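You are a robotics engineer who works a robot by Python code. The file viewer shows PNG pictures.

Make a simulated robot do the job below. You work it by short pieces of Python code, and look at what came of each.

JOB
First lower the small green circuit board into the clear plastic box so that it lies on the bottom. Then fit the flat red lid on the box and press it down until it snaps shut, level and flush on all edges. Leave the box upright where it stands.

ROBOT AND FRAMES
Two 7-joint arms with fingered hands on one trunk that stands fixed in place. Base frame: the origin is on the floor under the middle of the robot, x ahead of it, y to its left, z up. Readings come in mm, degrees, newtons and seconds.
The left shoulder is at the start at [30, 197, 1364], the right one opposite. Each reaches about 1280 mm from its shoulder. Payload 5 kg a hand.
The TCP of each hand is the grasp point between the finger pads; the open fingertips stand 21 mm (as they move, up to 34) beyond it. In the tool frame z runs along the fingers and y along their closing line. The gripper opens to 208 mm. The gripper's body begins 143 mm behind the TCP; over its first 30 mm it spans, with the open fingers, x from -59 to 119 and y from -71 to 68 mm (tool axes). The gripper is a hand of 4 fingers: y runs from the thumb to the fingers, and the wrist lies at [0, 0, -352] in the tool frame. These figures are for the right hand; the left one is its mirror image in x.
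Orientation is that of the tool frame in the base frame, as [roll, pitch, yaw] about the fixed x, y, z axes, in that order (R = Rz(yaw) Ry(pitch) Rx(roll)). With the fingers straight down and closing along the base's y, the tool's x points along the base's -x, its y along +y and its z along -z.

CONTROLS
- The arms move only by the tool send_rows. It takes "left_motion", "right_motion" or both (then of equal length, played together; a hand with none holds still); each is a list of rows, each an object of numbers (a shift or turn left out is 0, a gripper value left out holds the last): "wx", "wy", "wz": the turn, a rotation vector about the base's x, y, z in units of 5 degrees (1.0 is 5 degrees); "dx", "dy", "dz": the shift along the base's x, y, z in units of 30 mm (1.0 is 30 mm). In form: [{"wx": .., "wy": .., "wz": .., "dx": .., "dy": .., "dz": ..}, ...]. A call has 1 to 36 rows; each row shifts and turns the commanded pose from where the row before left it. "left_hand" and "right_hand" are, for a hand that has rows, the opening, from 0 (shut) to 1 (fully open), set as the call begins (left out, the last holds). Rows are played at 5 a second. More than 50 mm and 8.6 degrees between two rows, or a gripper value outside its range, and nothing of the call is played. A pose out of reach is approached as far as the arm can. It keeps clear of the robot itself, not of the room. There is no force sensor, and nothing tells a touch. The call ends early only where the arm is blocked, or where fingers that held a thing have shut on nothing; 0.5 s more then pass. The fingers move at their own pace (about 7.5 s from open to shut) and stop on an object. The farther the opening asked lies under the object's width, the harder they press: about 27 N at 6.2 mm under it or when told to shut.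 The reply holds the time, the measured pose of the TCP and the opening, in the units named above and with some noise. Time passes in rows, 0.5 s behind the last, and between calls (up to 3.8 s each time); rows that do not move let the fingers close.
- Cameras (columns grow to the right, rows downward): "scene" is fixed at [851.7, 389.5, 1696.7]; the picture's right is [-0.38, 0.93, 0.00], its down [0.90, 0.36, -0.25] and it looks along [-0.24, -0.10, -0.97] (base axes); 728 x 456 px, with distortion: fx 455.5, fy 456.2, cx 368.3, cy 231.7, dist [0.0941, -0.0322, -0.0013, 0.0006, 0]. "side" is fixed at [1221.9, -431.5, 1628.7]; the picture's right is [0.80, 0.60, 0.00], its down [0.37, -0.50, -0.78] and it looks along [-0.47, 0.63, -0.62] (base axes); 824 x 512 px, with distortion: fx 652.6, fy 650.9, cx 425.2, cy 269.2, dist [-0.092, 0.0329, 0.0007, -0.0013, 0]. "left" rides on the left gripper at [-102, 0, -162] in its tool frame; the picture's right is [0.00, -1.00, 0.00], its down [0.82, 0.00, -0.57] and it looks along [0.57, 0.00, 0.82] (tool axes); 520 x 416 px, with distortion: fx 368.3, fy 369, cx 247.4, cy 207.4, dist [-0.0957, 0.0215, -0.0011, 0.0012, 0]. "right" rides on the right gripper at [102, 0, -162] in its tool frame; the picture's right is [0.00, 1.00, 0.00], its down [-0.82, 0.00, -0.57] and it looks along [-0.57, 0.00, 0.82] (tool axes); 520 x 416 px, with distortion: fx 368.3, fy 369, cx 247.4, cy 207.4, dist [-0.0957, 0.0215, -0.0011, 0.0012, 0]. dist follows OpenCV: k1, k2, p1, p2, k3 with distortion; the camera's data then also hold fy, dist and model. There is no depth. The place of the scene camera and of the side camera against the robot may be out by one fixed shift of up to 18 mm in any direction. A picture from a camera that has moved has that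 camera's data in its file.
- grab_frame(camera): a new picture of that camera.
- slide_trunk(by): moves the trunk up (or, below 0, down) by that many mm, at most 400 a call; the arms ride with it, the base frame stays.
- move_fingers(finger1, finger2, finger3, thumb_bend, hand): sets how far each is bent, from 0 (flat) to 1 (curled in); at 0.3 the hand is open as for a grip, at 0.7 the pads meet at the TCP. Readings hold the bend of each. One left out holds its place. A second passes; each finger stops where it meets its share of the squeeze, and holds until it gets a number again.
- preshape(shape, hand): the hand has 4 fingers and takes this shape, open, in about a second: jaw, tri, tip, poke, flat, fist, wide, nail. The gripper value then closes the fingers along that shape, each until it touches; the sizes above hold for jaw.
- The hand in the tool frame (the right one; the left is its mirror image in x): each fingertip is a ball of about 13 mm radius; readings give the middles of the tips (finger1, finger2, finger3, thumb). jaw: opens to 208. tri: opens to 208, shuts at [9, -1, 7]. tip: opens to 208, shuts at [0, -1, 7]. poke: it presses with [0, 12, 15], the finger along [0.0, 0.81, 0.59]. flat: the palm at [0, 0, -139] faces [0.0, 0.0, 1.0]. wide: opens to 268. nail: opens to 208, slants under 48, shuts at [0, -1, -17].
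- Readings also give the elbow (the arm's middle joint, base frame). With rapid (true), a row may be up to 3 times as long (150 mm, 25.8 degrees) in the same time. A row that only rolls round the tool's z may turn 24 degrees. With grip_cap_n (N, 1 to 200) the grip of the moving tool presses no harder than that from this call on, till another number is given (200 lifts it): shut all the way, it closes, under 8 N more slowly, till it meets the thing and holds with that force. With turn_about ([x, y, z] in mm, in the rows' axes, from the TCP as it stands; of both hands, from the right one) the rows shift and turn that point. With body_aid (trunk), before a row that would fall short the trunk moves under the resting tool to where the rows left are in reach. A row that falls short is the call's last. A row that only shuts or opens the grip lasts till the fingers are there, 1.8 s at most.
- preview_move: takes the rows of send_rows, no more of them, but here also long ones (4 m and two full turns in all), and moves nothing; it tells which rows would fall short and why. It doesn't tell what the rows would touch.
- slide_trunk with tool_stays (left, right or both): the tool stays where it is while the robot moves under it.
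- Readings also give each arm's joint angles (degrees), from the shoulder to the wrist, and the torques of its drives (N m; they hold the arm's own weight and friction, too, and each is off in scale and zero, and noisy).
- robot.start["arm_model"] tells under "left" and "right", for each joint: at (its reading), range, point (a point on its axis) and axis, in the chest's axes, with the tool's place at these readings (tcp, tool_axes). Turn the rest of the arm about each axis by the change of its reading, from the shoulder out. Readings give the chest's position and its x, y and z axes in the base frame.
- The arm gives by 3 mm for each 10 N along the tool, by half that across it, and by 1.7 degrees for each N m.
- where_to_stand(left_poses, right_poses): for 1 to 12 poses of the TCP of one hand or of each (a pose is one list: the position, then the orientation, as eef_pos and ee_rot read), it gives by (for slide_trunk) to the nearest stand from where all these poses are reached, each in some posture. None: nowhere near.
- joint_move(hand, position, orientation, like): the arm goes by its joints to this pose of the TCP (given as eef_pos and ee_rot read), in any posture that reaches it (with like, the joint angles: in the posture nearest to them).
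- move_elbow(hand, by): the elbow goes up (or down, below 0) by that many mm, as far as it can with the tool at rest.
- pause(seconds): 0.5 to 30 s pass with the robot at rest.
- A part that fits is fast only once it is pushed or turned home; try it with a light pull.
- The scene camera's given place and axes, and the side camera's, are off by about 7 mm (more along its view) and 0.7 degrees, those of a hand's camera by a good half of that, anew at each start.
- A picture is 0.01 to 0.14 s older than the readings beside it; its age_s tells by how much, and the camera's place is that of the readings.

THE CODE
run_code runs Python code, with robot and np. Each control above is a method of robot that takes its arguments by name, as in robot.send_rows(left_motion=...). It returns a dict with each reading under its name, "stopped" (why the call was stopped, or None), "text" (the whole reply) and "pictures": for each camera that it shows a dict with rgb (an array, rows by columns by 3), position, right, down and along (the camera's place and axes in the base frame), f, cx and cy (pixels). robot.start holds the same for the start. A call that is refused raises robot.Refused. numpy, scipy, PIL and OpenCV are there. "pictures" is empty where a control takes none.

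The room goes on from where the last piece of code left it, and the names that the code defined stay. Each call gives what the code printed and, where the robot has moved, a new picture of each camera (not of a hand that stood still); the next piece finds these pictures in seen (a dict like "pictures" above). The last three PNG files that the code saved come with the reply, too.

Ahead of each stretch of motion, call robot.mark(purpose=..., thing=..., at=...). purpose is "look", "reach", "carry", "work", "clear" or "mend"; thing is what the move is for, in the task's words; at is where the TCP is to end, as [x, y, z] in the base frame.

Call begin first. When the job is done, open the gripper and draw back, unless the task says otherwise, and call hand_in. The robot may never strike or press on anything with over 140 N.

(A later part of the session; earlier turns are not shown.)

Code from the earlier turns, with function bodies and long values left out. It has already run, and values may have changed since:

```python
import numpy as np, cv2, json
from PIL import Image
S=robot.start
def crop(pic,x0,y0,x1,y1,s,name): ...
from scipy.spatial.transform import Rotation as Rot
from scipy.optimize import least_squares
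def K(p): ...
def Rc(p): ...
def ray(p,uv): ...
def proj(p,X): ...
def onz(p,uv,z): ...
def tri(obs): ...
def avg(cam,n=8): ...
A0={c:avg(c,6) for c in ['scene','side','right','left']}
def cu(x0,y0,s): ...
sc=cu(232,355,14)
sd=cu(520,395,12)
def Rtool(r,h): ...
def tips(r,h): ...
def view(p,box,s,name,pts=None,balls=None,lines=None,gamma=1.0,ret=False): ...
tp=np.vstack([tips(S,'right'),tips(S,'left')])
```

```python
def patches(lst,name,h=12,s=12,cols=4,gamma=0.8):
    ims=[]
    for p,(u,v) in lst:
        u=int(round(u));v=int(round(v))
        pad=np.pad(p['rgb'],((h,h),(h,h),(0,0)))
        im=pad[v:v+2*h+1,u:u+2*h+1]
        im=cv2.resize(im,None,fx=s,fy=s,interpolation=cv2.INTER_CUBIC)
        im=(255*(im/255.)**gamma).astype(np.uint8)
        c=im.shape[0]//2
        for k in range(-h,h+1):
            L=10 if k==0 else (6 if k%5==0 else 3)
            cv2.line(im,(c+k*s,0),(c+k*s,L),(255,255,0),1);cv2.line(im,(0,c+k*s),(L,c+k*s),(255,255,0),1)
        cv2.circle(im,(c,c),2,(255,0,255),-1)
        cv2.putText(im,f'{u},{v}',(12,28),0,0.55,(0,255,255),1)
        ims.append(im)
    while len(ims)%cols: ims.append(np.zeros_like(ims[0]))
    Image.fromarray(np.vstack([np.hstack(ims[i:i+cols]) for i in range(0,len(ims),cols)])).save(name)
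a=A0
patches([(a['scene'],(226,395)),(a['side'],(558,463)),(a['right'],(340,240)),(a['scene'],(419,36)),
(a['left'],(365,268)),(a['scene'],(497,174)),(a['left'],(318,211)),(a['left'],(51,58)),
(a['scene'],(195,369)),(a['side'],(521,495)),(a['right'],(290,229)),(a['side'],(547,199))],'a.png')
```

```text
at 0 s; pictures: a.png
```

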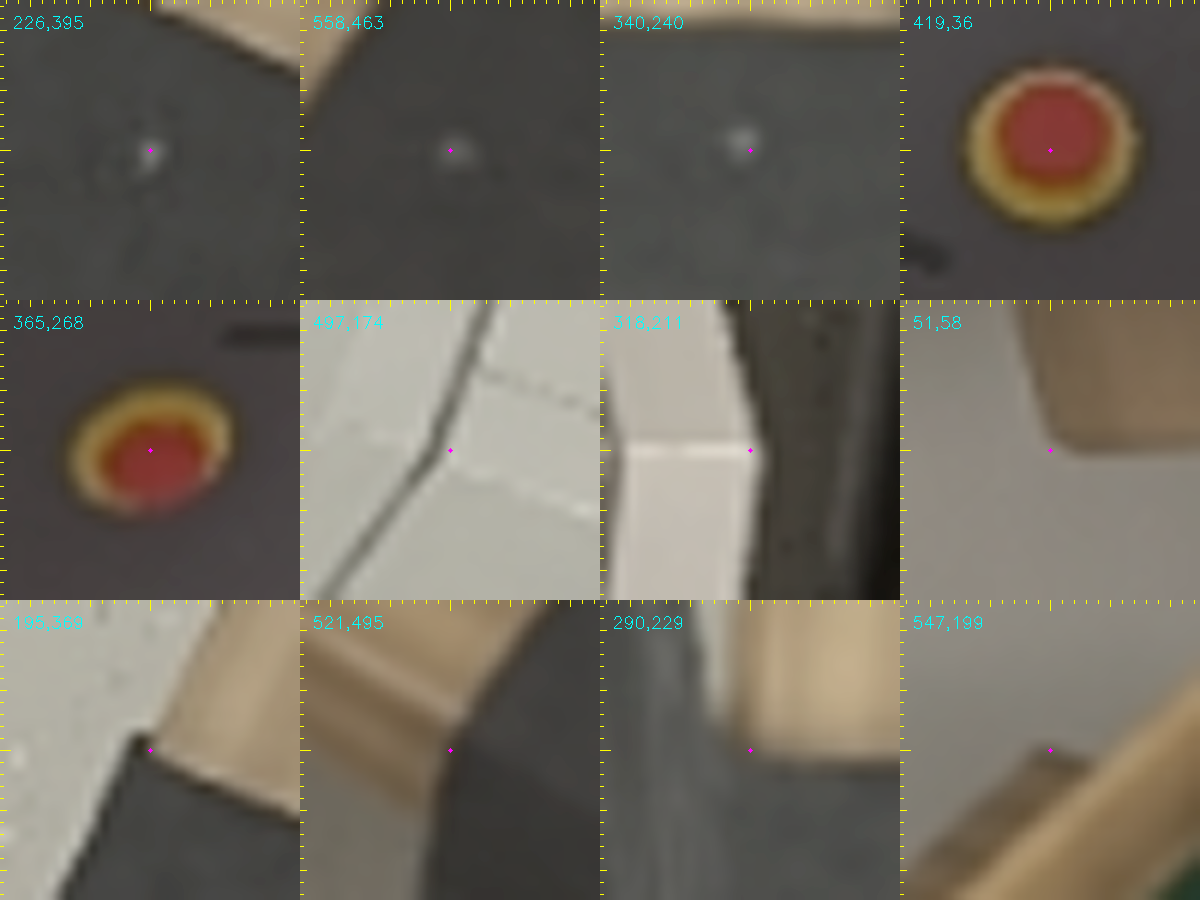

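```python
IM={'sc0':('scene',A0['scene']),'sd0':('side',A0['side']),'r0':('right',A0['right']),'l0':('left',A0['left'])}
rr=cu(350,190,13); s5=cu(470,305,5); d5=cu(510,175,5); s8=cu(270,195,8); d8=cu(335,285,8); r4=cu(330,0,4); l5=cu(310,0,5)
PT={ # name:(obs, dz above table or None, sigma px)
'A':({'sc0':sc(387,128),'sd0':sd(103,400),'r0':rr(250,128)},1.6,.5),
'B':({'sc0':sc(767,452),'r0':rr(797,262)},1.6,.5),
'C':({'sc0':sc(512,794),'sd0':sd(735,380)},1.6,.6),
'D':({'sc0':sc(133,465),'sd0':sd(380,642),'r0':rr(58,497)},1.6,.5),
'usb':({'sc0':sc(331,260),'sd0':sd(226,402),'r0':rr(266,306)},None,.25),
'cap':({'sc0':sc(284,517),'sd0':sd(458,487),'r0':rr(276,516)},None,.25),
'speck':({'sc0':(226.1,395.3),'sd0':(558.5,463.1),'r0':(339.4,239.3)},1.0,.25),
'k1':({'sc0':s5(375,405),'sd0':d5(333,267)},None,.4),
'b10':({'sc0':s5(622,421),'sd0':d5(353,160)},None,.4),
'g2':({'sc0':s5(552,645),'sd0':d5(512,235)},None,.4),
'g5':({'sc0':s5(624,704),'sd0':d5(551,195)},None,.4),
'p6':({'sc0':s5(247,720),'sd0':d5(566,397)},None,.4),
'tc1':({'sc0':s8(65,55),'sd0':d8(50,800)},-1,1.),
'tc2':({'l0':(51.3,58.2),'sd0':(546.8,198.3)},-1,1.),
'estop':({'sc0':(419.15,35.6),'l0':(365.1,267.9)},None,.4),
'cab':({'sc0':(496.3,174.7),'l0':(307.0,211.1)},None,1.),
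}
RIM={'sc0':[s8(*q) for q in [(340,188),(450,213),(560,240),(680,265),(780,288),(830,325),(845,375),(830,460),(812,560),(768,610),(710,622),(600,598),(450,563),(305,532),(230,505),(190,455),(188,410),(208,335),(232,255),(275,203)]],
'sd0':[d8(*q) for q in [(375,430),(400,378),(470,285),(560,175),(625,95),(680,67),(800,88),(900,120),(950,170),(935,222),(875,305),(795,415),(715,525),(640,552),(585,547),(490,513),(410,485)]],
'r0':[r4(*q) for q in [(292,50),(288,140),(300,195),(335,228),(380,232),(460,223),(600,202),(750,180)]],
'l0':[l5(*q) for q in [(790,300),(812,342),(860,362),(950,352),(1030,335)]]}
CAMS=['scene','side','right','left']
def corr(p,c6,shift=np.zeros(3)):
    R=Rc(p);q=dict(p)
    q['position']=np.array(p['position'])+R.T@c6[:3]+shift
    R2=Rot.from_rotvec(np.radians(c6[3:])).as_matrix()@R
    q['right'],q['down'],q['along']=R2
    return q
def sdf(xy,cx,cy,th,a,b,r):
    c,s=np.cos(np.radians(th)),np.sin(np.radians(th))
    d=xy-[cx,cy];q=np.abs(np.c_[d@[c,s],d@[-s,c]])-[a-r,b-r]
    return np.linalg.norm(np.maximum(q,0),axis=1)+np.minimum(q.max(1),0)-r
def rrect(cx,cy,th,a,b,r,z,n=10):
    o=[]
    for i,(sx,sy) in enumerate([(1,1),(-1,1),(-1,-1),(1,-1)]):
        t=np.linspace(0,np.pi/2,n)+i*np.pi/2
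        o.append(np.c_[sx*(a-r)+r*np.cos(t),sy*(b-r)+r*np.sin(t)])
    o=np.vstack(o+[o[0][:1]]);c,s=np.cos(np.radians(th)),np.sin(np.radians(th))
    return np.c_[o@np.array([[c,s],[-s,c]])+[cx,cy],np.full(len(o),z)]
def und(p,uvs):
    n=cv2.undistortPointsIter(np.array(uvs,float).reshape(-1,1,2),K(p),np.array(p['dist'],float),None,None,(3,30,1e-9))[:,0]
    return np.c_[n,np.ones(len(n))]
def onzs(p,uvs,z):
    d=und(p,uvs)@Rc(p);o=p['position'];return o+d*((z-o[2])/d[:,2])[:,None]
def BA(verbose=True,extra=None):
    names=list(PT)
    X0=[tri([(IM[i][1],uv) for i,uv in PT[n][0].items()])[0] for n in names]
    x0=np.r_[np.zeros(27),762,690,245,100,82,43,20,815,np.ravel(X0)]
    def cams(x):
        return {i:corr(p,x[6*CAMS.index(c):6*CAMS.index(c)+6],x[24:27] if c in('scene','side') else np.zeros(3)) for i,(c,p) in IM.items()}
    def f(x,pr=False):
        C=cams(x);res=[]
        res+=list(x[0:6]/[4,4,7,.45,.45,.45])+list(x[6:12]/[4,4,7,.45,.45,.45])+list(x[12:18]/[2.5,2.5,4,.27,.27,.27])+list(x[18:24]/[2.5,2.5,4,.27,.27,.27])+list(x[24:27]/7)
        zt=x[27];X=x[35:].reshape(-1,3)
        for n,Xn in zip(names,X):
            ob,dz,sg=PT[n];e={}
            for i,uv in ob.items(): e[i]=proj(C[i],Xn)[0]-uv;res+=list(e[i]/sg)
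            if dz is not None: res.append((Xn[2]-zt-dz)/0.8)
            if pr: print(n,Xn,{k:np.round(v,1).tolist() for k,v in e.items()})
        for i,uvs in RIM.items():
            e=sdf(onzs(C[i],uvs,x[34])[:,:2],*x[28:34]);res+=list(e/0.8)
            if pr: print('rim',i,e)
        if extra: res+=list(extra(x,C,pr))
        return np.array(res)
    s=least_squares(f,x0,loss='soft_l1',f_scale=2)
    x=s.x;sg=np.sqrt(np.diag(np.linalg.inv(s.jac.T@s.jac)))
    if verbose: f(x,True)
    with np.printoptions(precision=2):
        print('cams',x[:24].reshape(4,6),'shift',x[24:27]);print('table',x[27].round(1),sg[27].round(1),'rim',x[28:35],sg[28:35],'cost',s.cost)
    return x,cams(x),dict(zip(names,x[35:].reshape(-1,3)))
xb,C,XP=BA()
```

```text
A [948.6 202.7 745.4] {'sc0': [0.0, 0.1], 'sd0': [-0.3, -0.1], 'r0': [0.0, 0.2]}
B [966.8 269.7 745.7] {'sc0': [0.1, -0.1], 'r0': [-0.1, 0.1]}
C [1018.8  256.3  745.7] {'sc0': [0.0, 0.1], 'sd0': [-0.0, -0.0]}
D [999.9 189.5 745.6] {'sc0': [-0.2, -0.4], 'sd0': [0.3, -0.0], 'r0': [0.1, -0.0]}
usb [965.7 205.1 754.9] {'sc0': [0.0, 0.1], 'sd0': [-0.1, 0.0], 'r0': [0.0, 0.0]}
cap [997.8 213.2 752.1] {'sc0': [-0.1, -0.0], 'sd0': [0.1, -0.0], 'r0': [0.0, -0.1]}
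speck [1022.6  170.1  745.6] {'sc0': [0.1, 0.0], 'sd0': [-0.0, 0.1], 'r0': [0.0, 0.0]}
k1 [779.2 709.  792.1] {'sc0': [0.0, 0.2], 'sd0': [-0.3, -0.0]}
b10 [750.  789.  795.4] {'sc0': [0.0, 0.1], 'sd0': [-0.2, -0.0]}
g2 [831.2 789.3 785.8] {'sc0': [0.0, 0.1], 'sd0': [-0.1, 0.0]}
g5 [839.5 809.8 799.8] {'sc0': [0.0, -0.1], 'sd0': [0.2, -0.0]}
p6 [896.8 701.5 776.5] {'sc0': [-0.0, -0.1], 'sd0': [0.2, -0.0]}
tc1 [633.1  92.9 743.2] {'sc0': [0.1, -0.1], 'sd0': [0.0, 0.2]}
tc2 [636.  853.5 743.1] {'l0': [0.1, 0.1], 'sd0': [0.3, -0.2]}
estop [-222.3  148.2  268.3] {'sc0': [-0.1, 0.0], 'l0': [-0.0, 0.1]}
cab [428.2 499.5 807.2] {'sc0': [-0.0, 0.0], 'l0': [-0.0, 0.0]}
rim sc0 [ 0.5  0.3 -0.3  0.1  0.  -0.2 -0.8 -0.5  1.   0.8  0.2  0.1 -0.1  0.3
 -0.7 -0.1  0.   0.2 -0.2  0. ]
rim sd0 [-0.  -0.7  0.2 -0.2 -0.1  0.6 -0.2  0.  -0.3  0.2 -0.  -0.4 -0.  -0.4
 -0.1  0.1  0.9]
rim r0 [-0.1  0.  -0.2  0.1 -0.1  0.5  0.1 -0.3]
rim l0 [-0.  -0.2  0.4  0.6 -1. ]
cams [[ 0.69  0.28  7.51  0.17 -0.11  0.28]
 [-0.81  0.79 -0.73 -0.07  0.15 -0.62]
 [-0.57  2.62  0.31  0.39 -0.03 -0.02]
 [-0.79  1.3   3.07  0.3   0.17 -0.1 ]] shift [-2.37 -1.51 -9.83]
table 744.1 4.5 rim [686.18 252.61  99.38  78.47  42.74  24.23 804.21] [2.74 2.49 0.3  0.54 0.36 0.91 4.03] cost 14.175502185627964
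at 0 s; pictures: none, as the robot has not moved
```

```python
zt=xb[27];rim=xb[28:35]
BOT={'sc0':[s8(*q) for q in [(300,318),(335,290),(375,280),(480,305),(620,338),(762,371),(795,400),(803,440),(790,510),(775,570),(280,360),(264,440),(264,480)]],
'sd0':[d8(*q) for q in [(450,555),(497,490),(565,405),(620,330),(660,275),(700,264),(748,267),(800,283),(840,302)]],
'r0':[r4(*q) for q in [(310,150),(500,120),(680,92),(730,60),(743,35)]]}
def fb(x): return np.concatenate([sdf(onzs(C[i],u,x[3])[:,:2],*rim[:3],*x[:3]) for i,u in BOT.items()])
s=least_squares(fb,[70,35,18,zt+2]);print('floor line',s.x,s.fun)
bot=s.x
OUT=[d8(*q) for q in [(460,640),(520,675),(600,708),(660,698),(720,660),(800,535),(880,415)]]
print(sdf(onzs(C['sd0'],OUT,zt+1)[:,:2],*rim[:3],*bot[:3]))
# lid silhouette
def redness(p):
    im=p['rgb'].astype(float);return (im[...,0]-im[...,1])/(im[...,0]+im[...,1]+10)
def red_contour(p,box,thr=None,s=6):
    x0,y0,x1,y1=box
    R=cv2.resize(redness(p)[y0:y1,x0:x1],None,fx=s,fy=s,interpolation=cv2.INTER_CUBIC)
    if thr is None: thr=0.27
    cs,_=cv2.findContours((R>thr).astype(np.uint8),cv2.RETR_EXTERNAL,cv2.CHAIN_APPROX_NONE)
    c=max(cs,key=cv2.contourArea)[:,0].astype(float)
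    k=(c[:,0]>s)&(c[:,1]>s)&(c[:,0]<R.shape[1]-s-1)&(c[:,1]<R.shape[0]-s-1)
    return ((c[k]+.5)/s-.5+[x0,y0])[::12]
LC={'sc0':red_contour(C['sc0'],(360,268,455,380)),'sd0':red_contour(C['sd0'],(455,265,565,345)),'l0':red_contour(C['l0'],(320,0,425,30))}
def hull_d(p,pts3,uvs):
    h=cv2.convexHull(proj(p,pts3).astype(np.float32),returnPoints=False)[:,0]
    H=proj(p,pts3)[h];E=np.roll(H,-1,0)-H;N=np.c_[E[:,1],-E[:,0]];N/=np.linalg.norm(N,axis=1)[:,None]+1e-12
    if ((H.mean(0)-H)*N).sum(1).mean()>0:N=-N
    return (((np.array(uvs)[:,None]-H[None])*N[None]).sum(2)).max(1)
def fl(x): 
    M=np.vstack([rrect(*x[:6],x[6])[:-1],rrect(*x[:6],x[7])[:-1]])
    return np.concatenate([hull_d(C[i],M,u) for i,u in LC.items()])
s=least_squares(fl,[770,440,0,85,49,28,zt+8,zt+22],loss='soft_l1',f_scale=.4);lid=s.x;print('lid',lid,np.std(s.fun))
L=[rrect(*lid[:6],lid[6]),rrect(*lid[:6],lid[7])]
view(C['sd0'],(455,265,565,345),9,'a.png',lines=L,gamma=.6)
view(C['sd0'],(365,285,465,385),9,'b.png',lines=[rrect(*rim),rrect(*rim[:3],*bot)],gamma=.8)
view(C['r0'],(380,0,520,80),7,'c.png',lines=[rrect(*rim),rrect(*rim[:3],*bot)])
```

```text
floor line [ 68.8  33.5  19.1 749.7] [ 0.1 -0.   1.4  0.9  0.5  0.5  0.4 -0.4  0.1  0.   1.3 -0.1 -0.5 -0.5
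  0.1 -0.6 -0.1  1.5  0.4  0.2  0.7 -1.  -0.1 -1.1 -1.9 -0.7 -1. ]
[-0.7  1.7  2.7  0.1  2.   0.6 -0. ]
lid [768.2 440.3  -0.5  84.6  49.   31.  753.7 769.8] 0.2657022744369472
at 0 s; pictures: a.png, b.png, c.png
```

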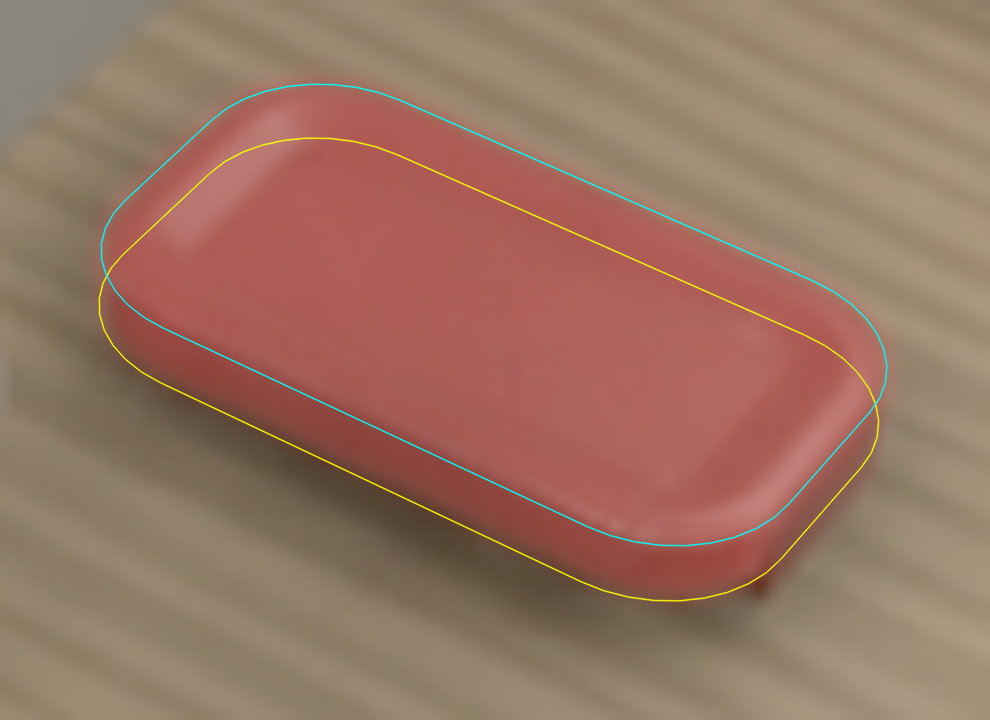

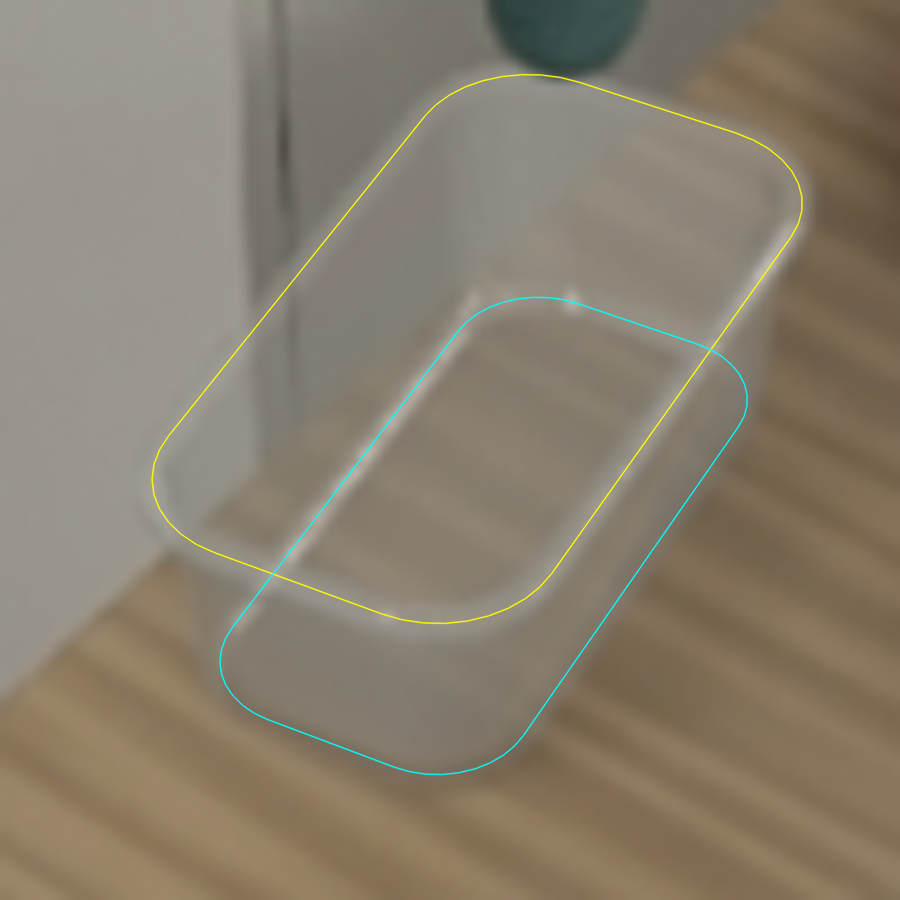

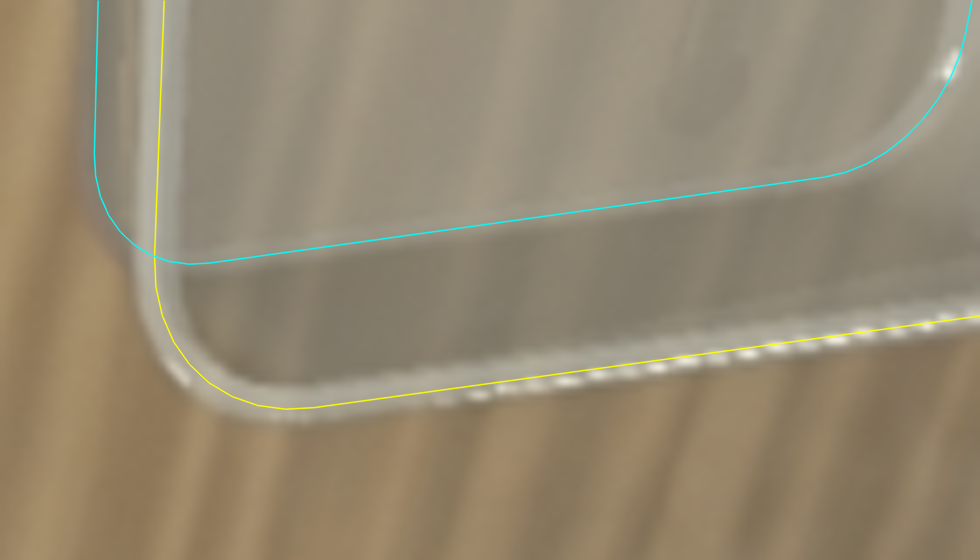

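```python
bc=np.mean([XP[k] for k in 'ABCD'],0);ex=(XP['B']-XP['A']+XP['C']-XP['D']);ex[2]=0;ex/=np.linalg.norm(ex);ey=np.array([-ex[1],ex[0],0]);ez=np.array([0,0,1.])
print(bc,np.degrees(np.arctan2(ex[1],ex[0])))
def tob(X): d=X-bc;return np.array([d@ex,d@ey,X[2]-zt])
for k in ['A','B','C','D','usb','cap']:print(k,tob(XP[k]))
for n,o in {'chip c':{'sc0':sc(460,557),'sd0':sd(512,365),'r0':rr(475,474)},'jack':{'sc0':sc(203,433),'sd0':sd(375,520),'r0':rr(165,490)},'hB':{'sc0':sc(605,370),'sd0':sd(345,212),'r0':rr(612,280)},'hC':{'sc0':sc(372,672),'sd0':sd(598,415),'r0':rr(432,600)}}.items():
    X,e=tri([(C[i],u) for i,u in o.items()]);print(n,tob(X),e)
im1=view(C['sd0'],(260,230,460,400),3,'',balls=tp,ret=True);im2=view(C['sd0'],(440,0,590,170),3,'',balls=tp,ret=True)
Image.fromarray(np.hstack([im1,im2])).save('a.png')
Rdown=np.diag([-1.,1,-1])
def Rpose(yaw,lean=0,roll=0):  # yaw: direction of closing axis minus 90; lean>0: fingers point away (+x)
    return Rot.from_euler('z',yaw,degrees=True).as_matrix()@Rot.from_euler('x',roll,degrees=True).as_matrix()@Rot.from_euler('y',-lean,degrees=True).as_matrix()@Rdown
def eul(R): return Rot.from_matrix(R).as_euler('xyz',degrees=True)
def row(dp,dr): return dict(dx=float(dp[0]/30),dy=float(dp[1]/30),dz=float(dp[2]/30),wx=float(dr[0]/5),wy=float(dr[1]/5),wz=float(dr[2]/5))
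def rv(R1,R0): return np.degrees(Rot.from_matrix(R1@R0.T).as_rotvec())
p0=np.array(S['left_eef_pos']);R0=Rtool(S,'left')
for lean in [10,15,18,20,25]:
    R1=Rpose(-15,lean);p1=np.array([1003,224,776.])
    print(lean,R1[:,2].round(2),robot.preview_move(left_motion=[row(p1-p0,rv(R1,R0))])['text'])
    print(robot.where_to_stand(left_poses=[list(map(float,np.r_[p1,eul(R1)]))])['text'])
```

```text
[983.5 229.5 745.6] 74.48235523345659
A [-35.2  26.5   1.3]
B [34.3 26.8  1.6]
C [ 35.2 -26.8   1.6]
D [-34.2 -26.5   1.5]
usb [-28.3  10.6  10.8]
cap [-12.  -18.1   8. ]
chip c [10.  -7.8  5.9] [0.3, 0.3, 0.4]
jack [-27.3 -16.2  10.9] [0.1, 0.6, 0.6]
hB [ 9.8 23.2  9.2] [1.0, 0.9, 0.4]
hC [ 10.5 -23.7  10.5] [1.2, 0.9, 0.4]
10 [ 0.2 -0.  -1. ] left hand would fall short: row 1 (row 1: the arm is stretched; short by 33.0 mm and 1.0 degrees; the last pose is in reach with the trunk moved by -100.0 mm; with body_aid the robot looks for a place from which the rows are in reach)
left fingertips at the last pose, as now bent (base frame): [[1069.0, 326.0, 778.0], [1034.0, 335.0, 771.0], [999.0, 345.0, 765.0], [972.0, 106.0, 773.0]]
by: None
15 [ 0.2 -0.1 -1. ] every row is in reach
left fingertips at the last pose, as now bent (base frame): [[1069.0, 326.0, 781.0], [1035.0, 335.0, 771.0], [1000.0, 344.0, 762.0], [973.0, 106.0, 773.0]]
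by: None
18 [ 0.3 -0.1 -0.9] every row is in reach
left fingertips at the last pose, as now bent (base frame): [[1069.0, 326.0, 783.0], [1035.0, 335.0, 772.0], [1001.0, 344.0, 760.0], [973.0, 106.0, 773.0]]
by: -200.0
20 [ 0.3 -0.1 -0.9] every row is in reach
left fingertips at the last pose, as now bent (base frame): [[1069.0, 326.0, 784.0], [1035.0, 335.0, 772.0], [1002.0, 344.0, 759.0], [973.0, 106.0, 773.0]]
by: -200.0
25 [ 0.4 -0.1 -0.9] every row is in reach
left fingertips at the last pose, as now bent (base frame): [[1068.0, 326.0, 788.0], [1036.0, 335.0, 772.0], [1003.0, 343.0, 756.0], [974.0, 106.0, 773.0]]
by: -200.0
at 0 s; pictures: scene, side, a.png
```

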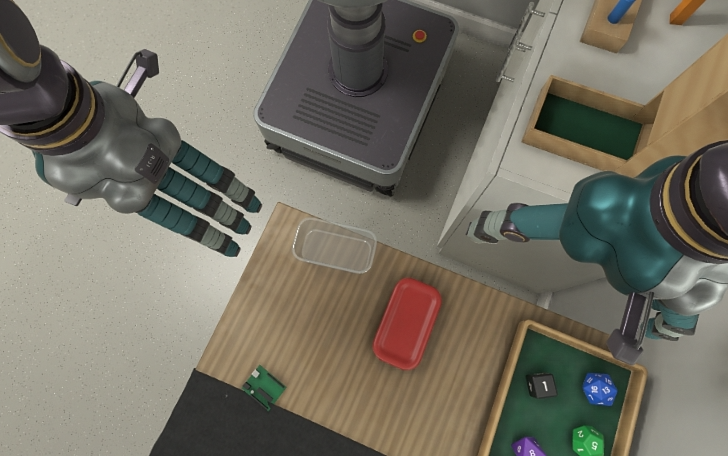

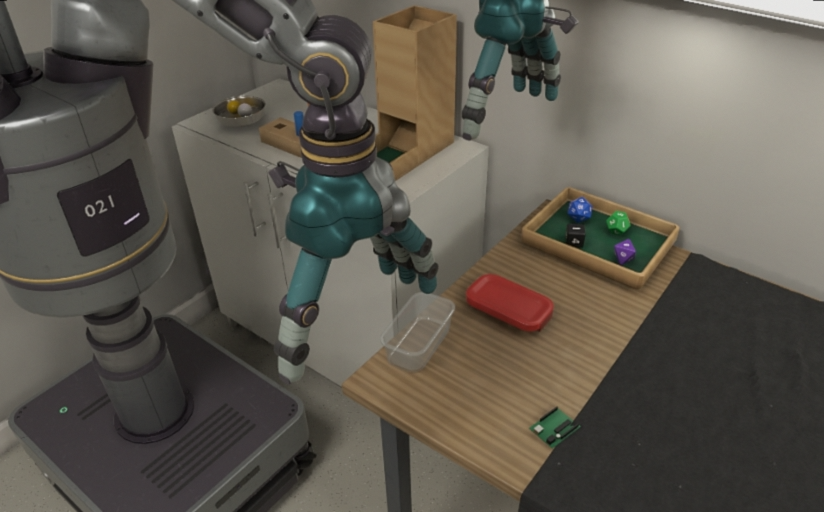

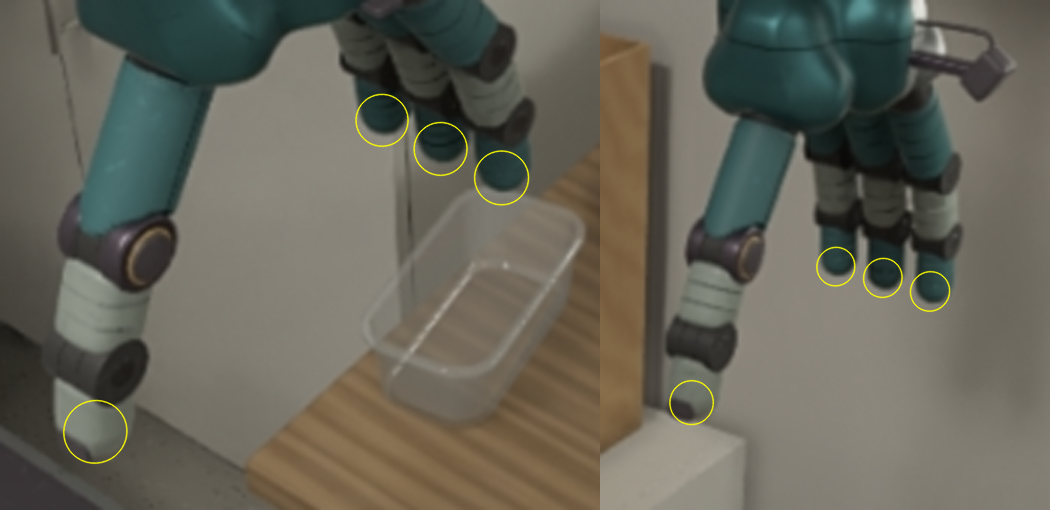

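```python
from scipy.spatial.transform import Slerp
CMD={h:[np.array(S[h+'_eef_pos'],float),Rdown.copy()] for h in ['left','right']}
LOG=[]
def ease(n,a=0.25):
    t=(np.arange(n)+.5)/n;v=np.minimum(1,np.minimum(t,1-t)/a+0.12);return np.cumsum(v)/v.sum()
def line(h,p1,R1,n,start=None,via=None,a=.25):
    p0,R0=start if start is not None else CMD[h];p1=np.array(p1,float)
    if R1 is None:R1=R0
    sl=Slerp([0,1],Rot.from_matrix([R0,R1]));out=[]
    ctrl=np.array([p0]+[np.array(v,float) for v in (via or [])]+[p1])
    from scipy.special import comb
    N=len(ctrl)-1
    bez=lambda s:sum(comb(N,k)*s**k*(1-s)**(N-k)*ctrl[k] for k in range(N+1))
    for s in np.clip(ease(n,a),0,1): out.append((bez(s),sl(s).as_matrix()))
    return out
def rows_of(h,poses):
    p,R=CMD[h];o=[]
    for q,Q in poses:o.append(row(q-p,rv(Q,R)));p,R=q,Q
    return o
def show(r,h='left'):
    print('t',r['time_s'],'stopped',r['stopped'])
    print(h,'pos',r[h+'_eef_pos'],'err',np.array(r[h+'_eef_pos'])-CMD[h][0],'roterr',rv(Rtool(r,h),CMD[h][1]),'w',r[h+'_width'],r[h+'_shape'],r[h+'_bend'])
    print(' tips',r[h+'_fingertips']);print(' tips base',tips(r,h).round(1).tolist());print(' q',r[h+'_joint angles'],'tau',r[h+'_joint torques'],'chest',r['chest position'])
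def go(left=None,right=None,preview=False,**kw):
    a={}
    if left:a['left_motion']=rows_of('left',left)
    if right:a['right_motion']=rows_of('right',right)
    if preview: print(robot.preview_move(**a)['text']);return
    r=robot.send_rows(**a,**kw);LOG.append(r)
    for h,ps in(('left',left),('right',right)):
        if ps:CMD[h]=[ps[-1][0].copy(),ps[-1][1].copy()];show(r,h)
    if r['stopped'] or 'short' in r['text']:print(r['text'])
    return r
pre=np.array([985,232,850.]);Rg=Rpose(-20,20)
mid=CMD['left'][0]+0.55*(pre-CMD['left'][0]);Rm=Slerp([0,1],Rot.from_matrix([Rdown,Rg]))(0.55).as_matrix()
Lp=line('left',mid,Rm,14);Rp=line('right',[670,-10,850],Rpose(60,20),14)
pv=robot.preview_move(left_motion=rows_of('left',Lp),right_motion=rows_of('right',Rp))['text'];print(pv)
if pv.startswith('every row'):
    robot.mark(purpose='reach',thing='small green circuit board',at=[997,226,778])
    r=robot.preshape(shape='tip',hand='left');show(r)
    r=go(Lp,Rp,left_hand=0.42)
```

```text
every row is in reach
left fingertips at the last pose, as now bent (base frame): [[892.0, 498.0, 958.0], [856.0, 505.0, 951.0], [820.0, 512.0, 944.0], [810.0, 272.0, 956.0]]
right fingertips at the last pose, as now bent (base frame): [[554.0, 19.0, 831.0], [572.0, 49.0, 844.0], [589.0, 79.0, 856.0], [775.0, -69.0, 847.0]]
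t 0.9 stopped None
left pos [646.6, 586.3, 1086.8] err [ 0.1 -0.7 -0.3] roterr [-0.1  0.  -0. ] w 207.8 tip [0.01, 0.3, 0.01, 0.24]
 tips [[-37.1, 163.0, -17.7], [-0.1, 117.1, 7.6], [37.0, 163.2, -18.1], [-0.2, -120.0, 5.4]]
 tips base [[683.7, 749.3, 1104.2], [646.7, 703.4, 1079.0], [609.6, 749.5, 1104.6], [646.8, 466.3, 1081.6]]
 q [11.9, 33.9, -24.9, 86.8, -4.3, 51.0, 60.7] tau [-12.74, -50.29, 3.82, -16.82, -0.37, -0.41, 0.33] chest [6.3, 2.3, 1362.3]
t 4.9 stopped None
left pos [833.3, 392.1, 959.6] err [0.6 0.4 2.9] roterr [-0.1  0.2  0.3] w 88.1 tip [0.0, 0.53, 0.0, 0.53]
 tips [[-37.5, 163.5, -20.3], [-0.2, 55.7, 8.0], [37.1, 164.0, -20.2], [0.8, -60.1, 5.9]]
 tips base [[896.2, 547.1, 983.8], [845.3, 446.4, 950.8], [824.2, 560.9, 969.7], [822.5, 332.9, 954.7]]
 q [6.2, 51.6, -16.9, 79.2, -0.2, 35.1, 62.5] tau [-15.72, -57.49, 4.95, -16.2, -0.01, -1.24, 0.4] chest [5.9, 1.0, 1362.5]
t 4.9 stopped None
right pos [671.3, -11.7, 853.2] err [ 1.3 -1.7  3.2] roterr [ 0.1  0.  -0.2] w 208.1 jaw [0.3, 0.3, 0.3, 0.3]
 tips [[37.2, 116.4, 8.3], [0.2, 116.4, 9.0], [-37.3, 116.0, 8.8], [0.2, -118.7, 5.9]]
 tips base [[554.5, 19.1, 832.8], [572.1, 49.3, 844.9], [590.1, 79.5, 857.9], [774.8, -69.8, 847.4]]
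 q [1.9, 57.2, 4.0, 108.7, -55.4, 7.0, -97.0] tau [-24.32, -41.25, 11.6, -7.15, -0.04, -2.35, 0.19] chest [5.9, 1.0, 1362.5]
at 5 s; pictures: scene, right, left, side
```

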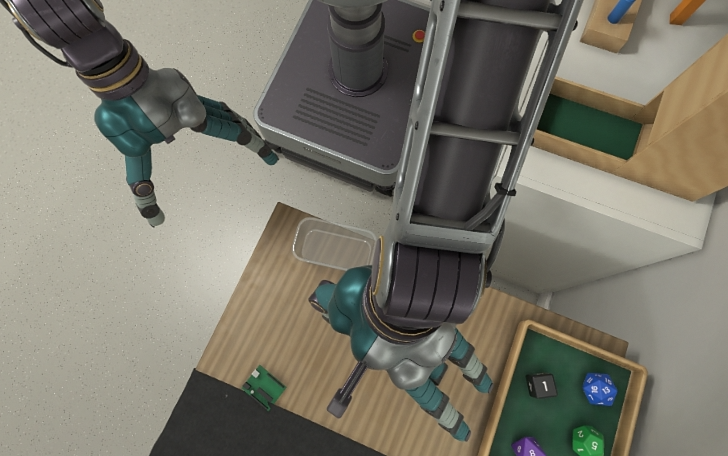

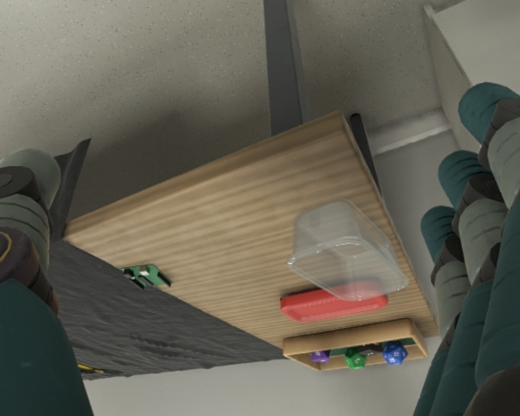

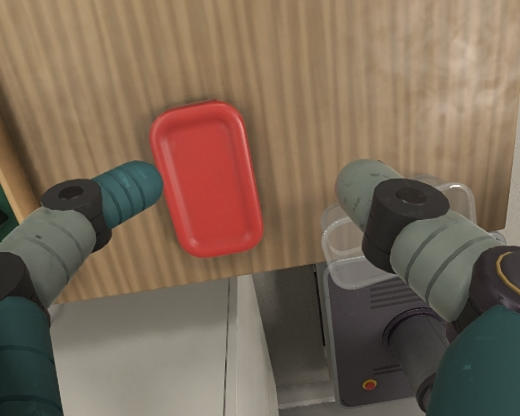

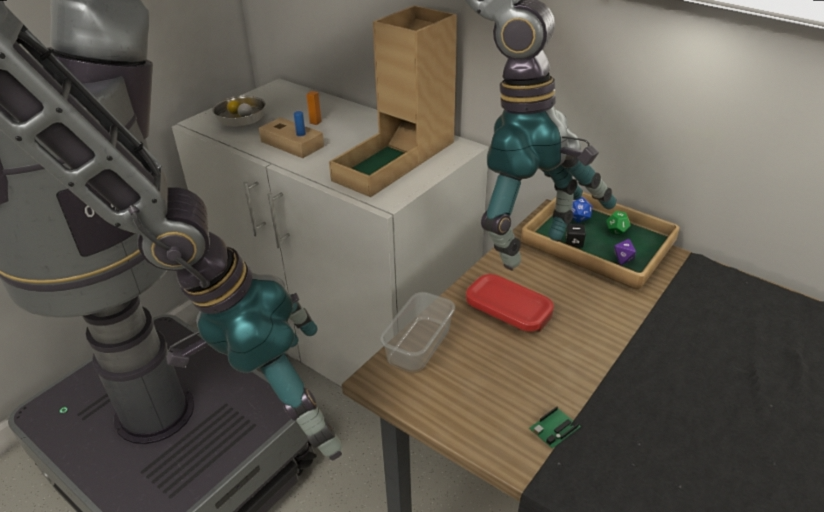

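```python
A1={c:avg(c,6) for c in CAMS};R1=r
def calib(c,p,x=None):
    x=xb if x is None else x
    return corr(p,x[6*CAMS.index(c):6*CAMS.index(c)+6],x[24:27] if c in('scene','side') else np.zeros(3))
print(seen['left']['position'],A1['left']['position'],seen['right']['position'],A1['right']['position'])
for rr_,pp in((S,A0),(R1,A1)):
  for h in ['left','right']:
    print(h,Rtool(rr_,h).T@(pp[h]['position']-rr_[h+'_eef_pos']))
tp1=np.vstack([tips(R1,'right'),tips(R1,'left')])
view(calib('side',A1['side']),(460,110,640,290),6,'a.png',balls=tp1,gamma=.7)
view(calib('left',A1['left']),(0,0,520,416),2,'b.png',balls=tp1[4:],lines=[rrect(*rim),rrect(*lid[:6],lid[7])])
im=view(calib('right',A1['right']),(260,180,440,380),5,'',lines=[rrect(*rim),rrect(*lid[:6],lid[7])],ret=True);Image.fromarray(im).save('c.png')
```

```text
[ 902.   380.9 1139.9] [ 902.   380.9 1139.9] [ 595.2 -141.9  969.4] [ 595.2 -141.9  969.4]
left [-103.8   -0.3 -163.9]
right [ 100.4    2.  -163.5]
left [-102.1   -1.4 -164.1]
right [ 101.7    0.6 -160.9]
at 5 s; pictures: a.png, b.png, c.png
```

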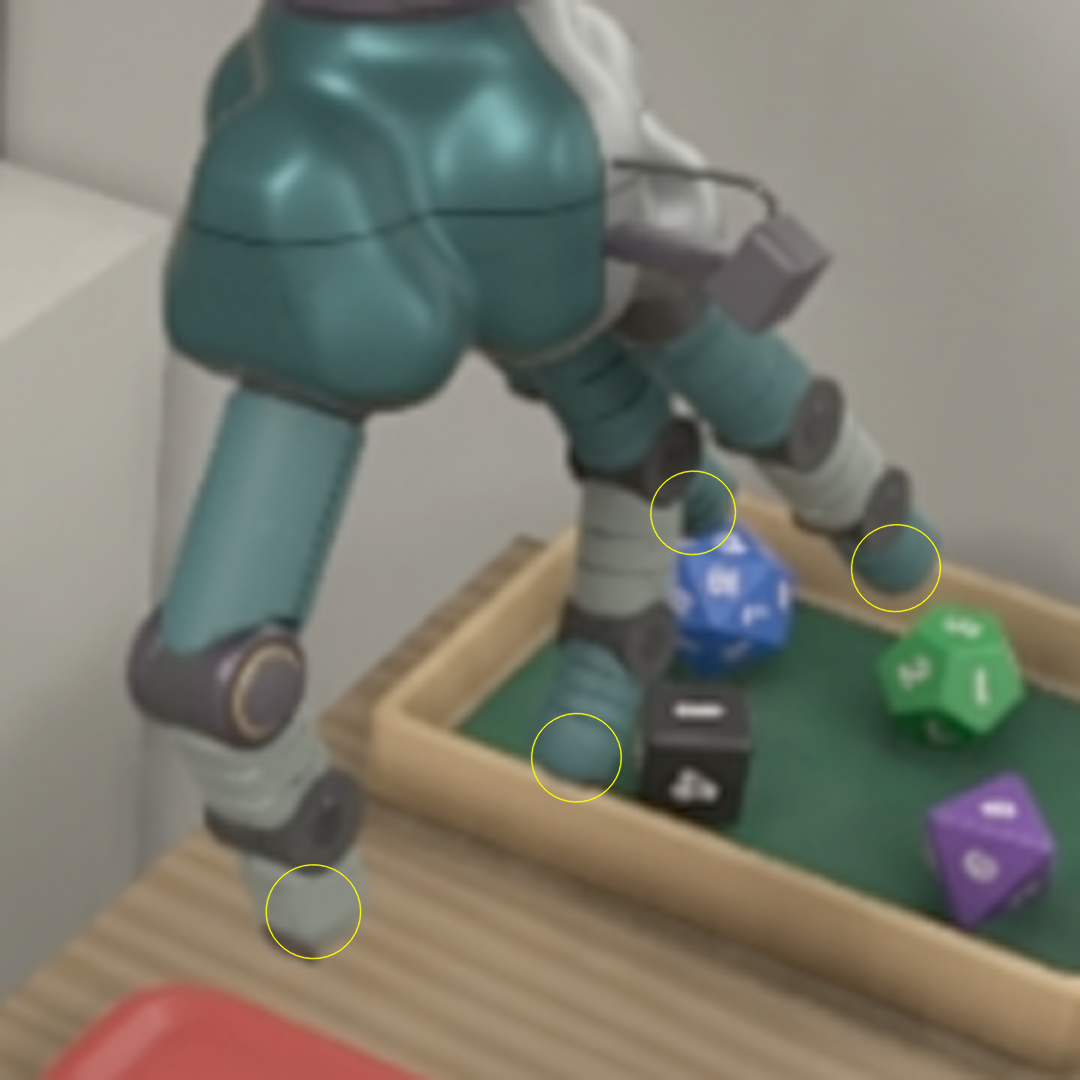

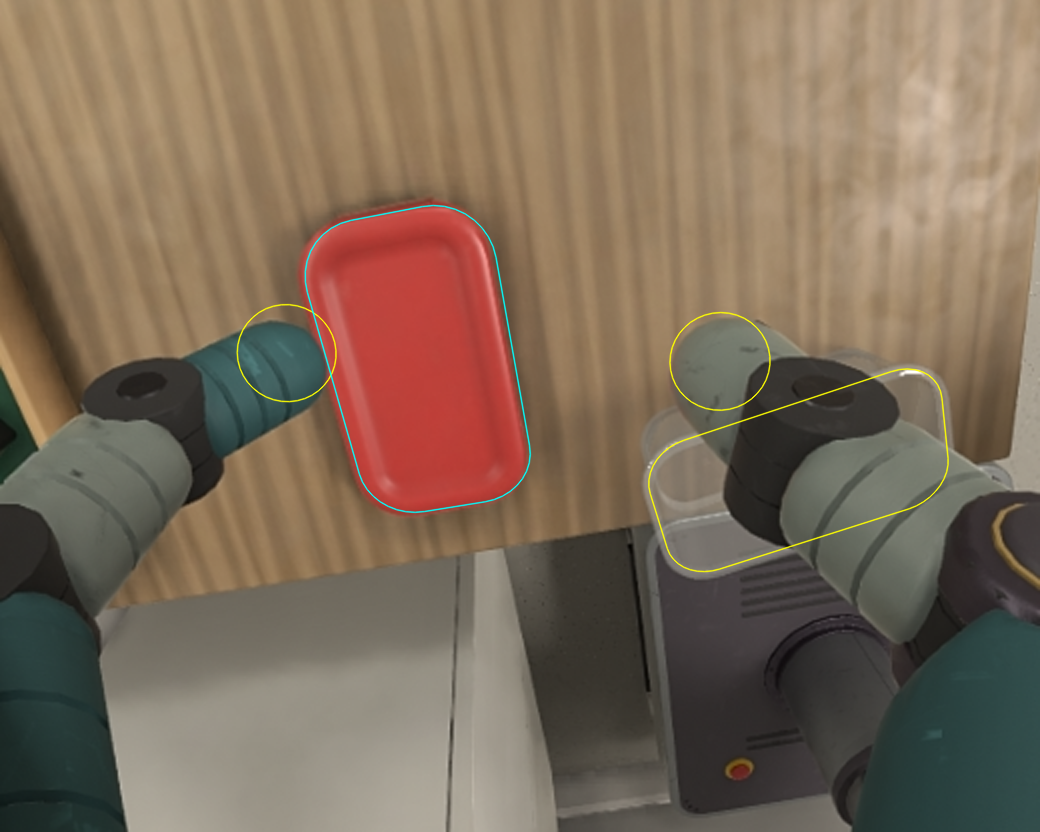

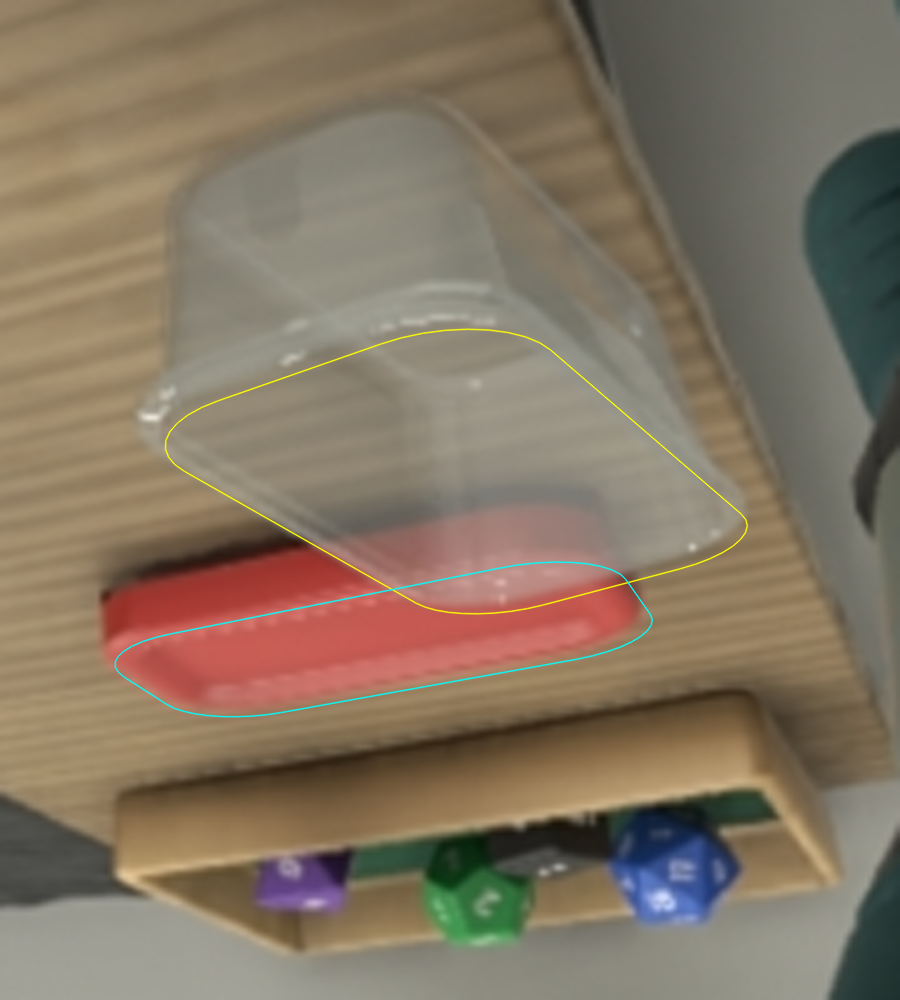

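```python
l2=cu(0,0,2);d6=cu(460,110,6)
cl=calib('left',A1['left']);cd=calib('side',A1['side'])
tot=lambda X,r=R1,h='left':Rtool(r,h).T@(X-r[h+'_eef_pos'])
for n,a_,b_ in [('f dist',(142,384),(650,655)),('t dist',(823,391),(328,818))]:
    X,e=tri([(cl,l2(*a_)),(cd,d6(*b_))]);print(n,tot(X),e)
def onplane(p,uv,P0,N):
    o,d=ray(p,uv);return o+d*((P0-o)@N)/(d@N)
Rt=Rtool(R1,'left');pt=np.array(R1['left_eef_pos'])
for n,b_,xx in [('f dist',(650,655),-15),('f mid',(675,462),-17),('t dist',(328,818),-19),('t mid',(272,690),-22),('f1 dist',(893,492),-52),('f1 mid',(815,425),-54)]:
    print(n,tot(onplane(cd,d6(*b_),pt+xx*Rt[:,0],Rt[:,0])))
for n,b_,xx in [('f dist',(142,384),-15),('t dist',(823,391),-19),('f hub edge',(85,400),-14),('f hub edge2',(202,385),-14),('t hub edge',(898,405),-18),('t hub edge2',(748,395),-18)]:
    print(n,tot(onplane(cl,l2(*b_),pt+xx*Rt[:,0],Rt[:,0])))
view(A1['left'],(30,140,190,270),6,'a.png',gamma=.7)
view(A1['left'],(320,140,480,290),6,'b.png',gamma=.8)
im=view(A1['right'],(105,250,185,300),12,'',ret=True);Image.fromarray(im).save('c.png')
```

```text
f dist [ -4.6  85.9 -14.2] [0.1, 0.1]
t dist [-15.8 -69.8 -33.3] [0.4, 0.4]
f dist [-15.   72.6 -22.5]
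f mid [-17.   83.5 -79.7]
t dist [-19.  -73.  -35.5]
t mid [-22.  -94.  -83.4]
f1 dist [-52.  140.  -57.4]
f1 mid [-54.   98.4 -93.9]
f dist [-15.   76.3 -30.6]
t dist [-19.  -67.  -38.9]
f hub edge [-14.   87.5 -35.4]
f hub edge2 [-14.   63.4 -29.5]
t hub edge [-18.  -81.7 -42.4]
t hub edge2 [-18.  -51.6 -39. ]
at 5 s; pictures: a.png, b.png, c.png
```

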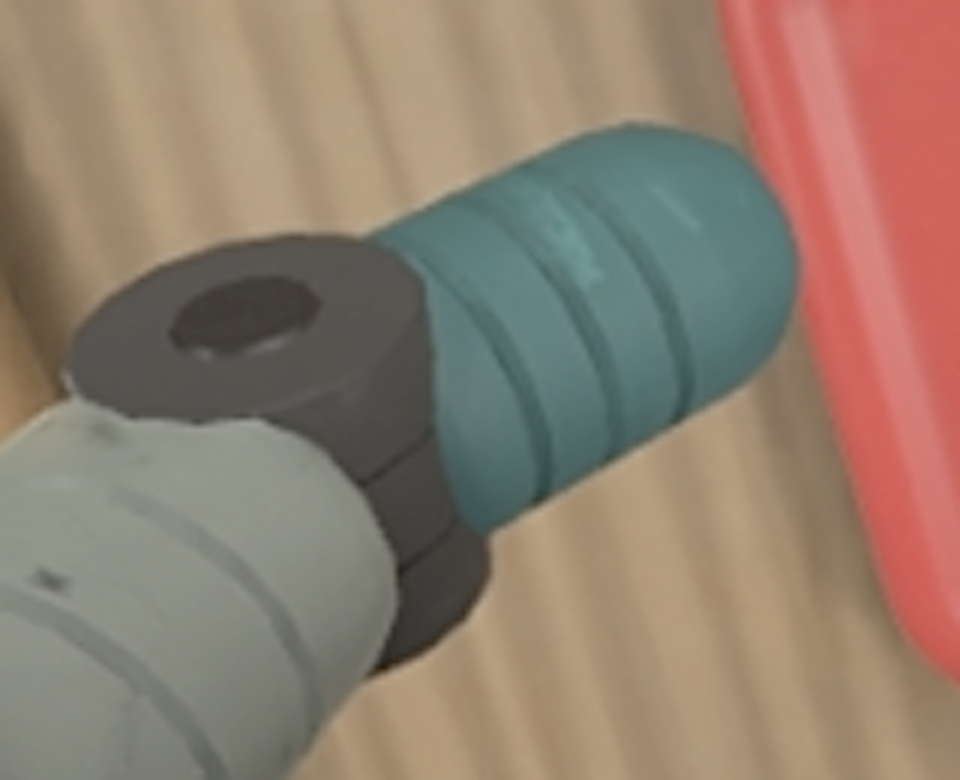

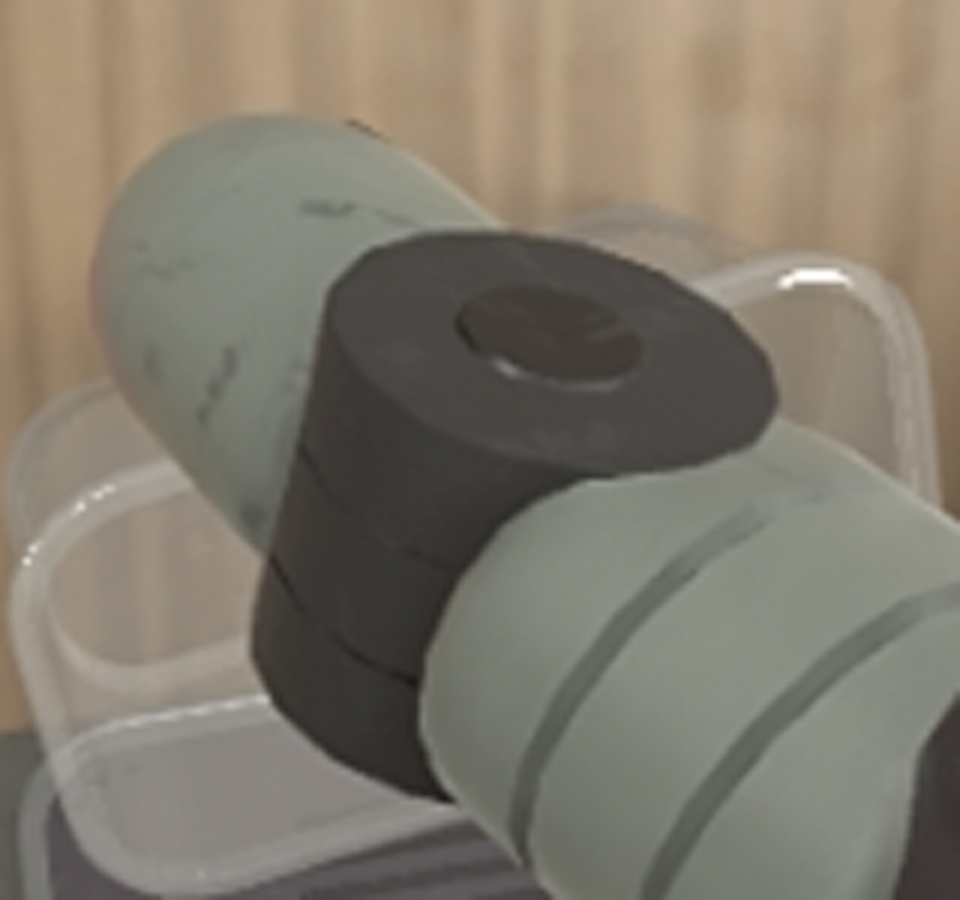

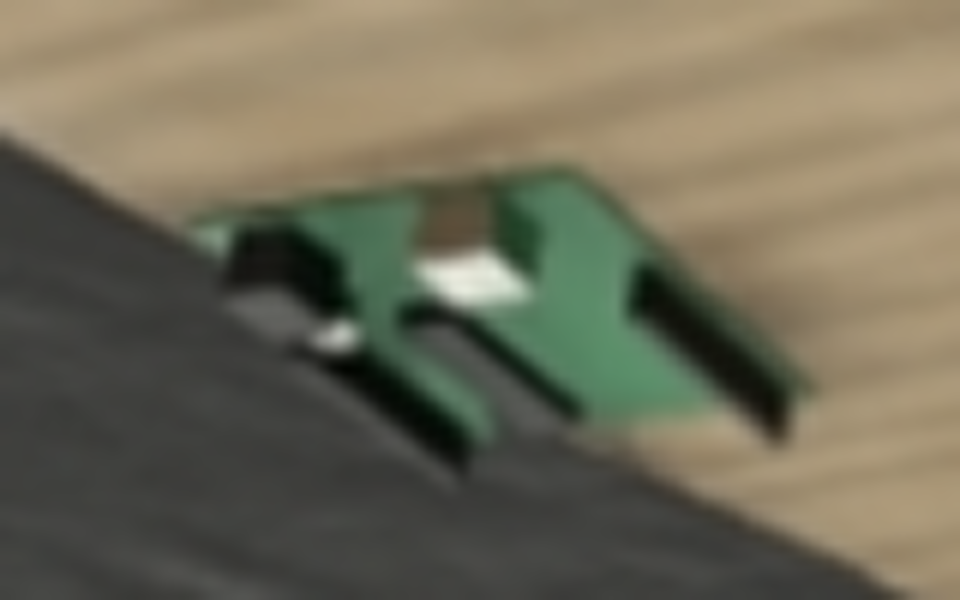

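```python
cr=calib('right',A1['right']);cs=calib('scene',A1['scene'])
lst=[(cr,proj(cr,XP[k])[0]+[-3,-3]) for k in ['b10','g2','p6','tc1','speck']]+[(cl,proj(cl,XP[k])[0]) for k in ['estop','tc1']]+[(cs,proj(cs,XP['tc2'])[0]),(cd,proj(cd,XP['cab'])[0]),(cl,(214,100)),(cr,(280,298)),(cd,(539,331))]
patches(lst,'a.png')
view(A1['right'],(275,190,420,330),7,'b.png',gamma=1.2)
print(XP['cab'],proj(cl,XP['cab']))
```

```text
[428.2 499.5 807.2] [[223.4 425.8]]
at 5 s; pictures: a.png, b.png
```

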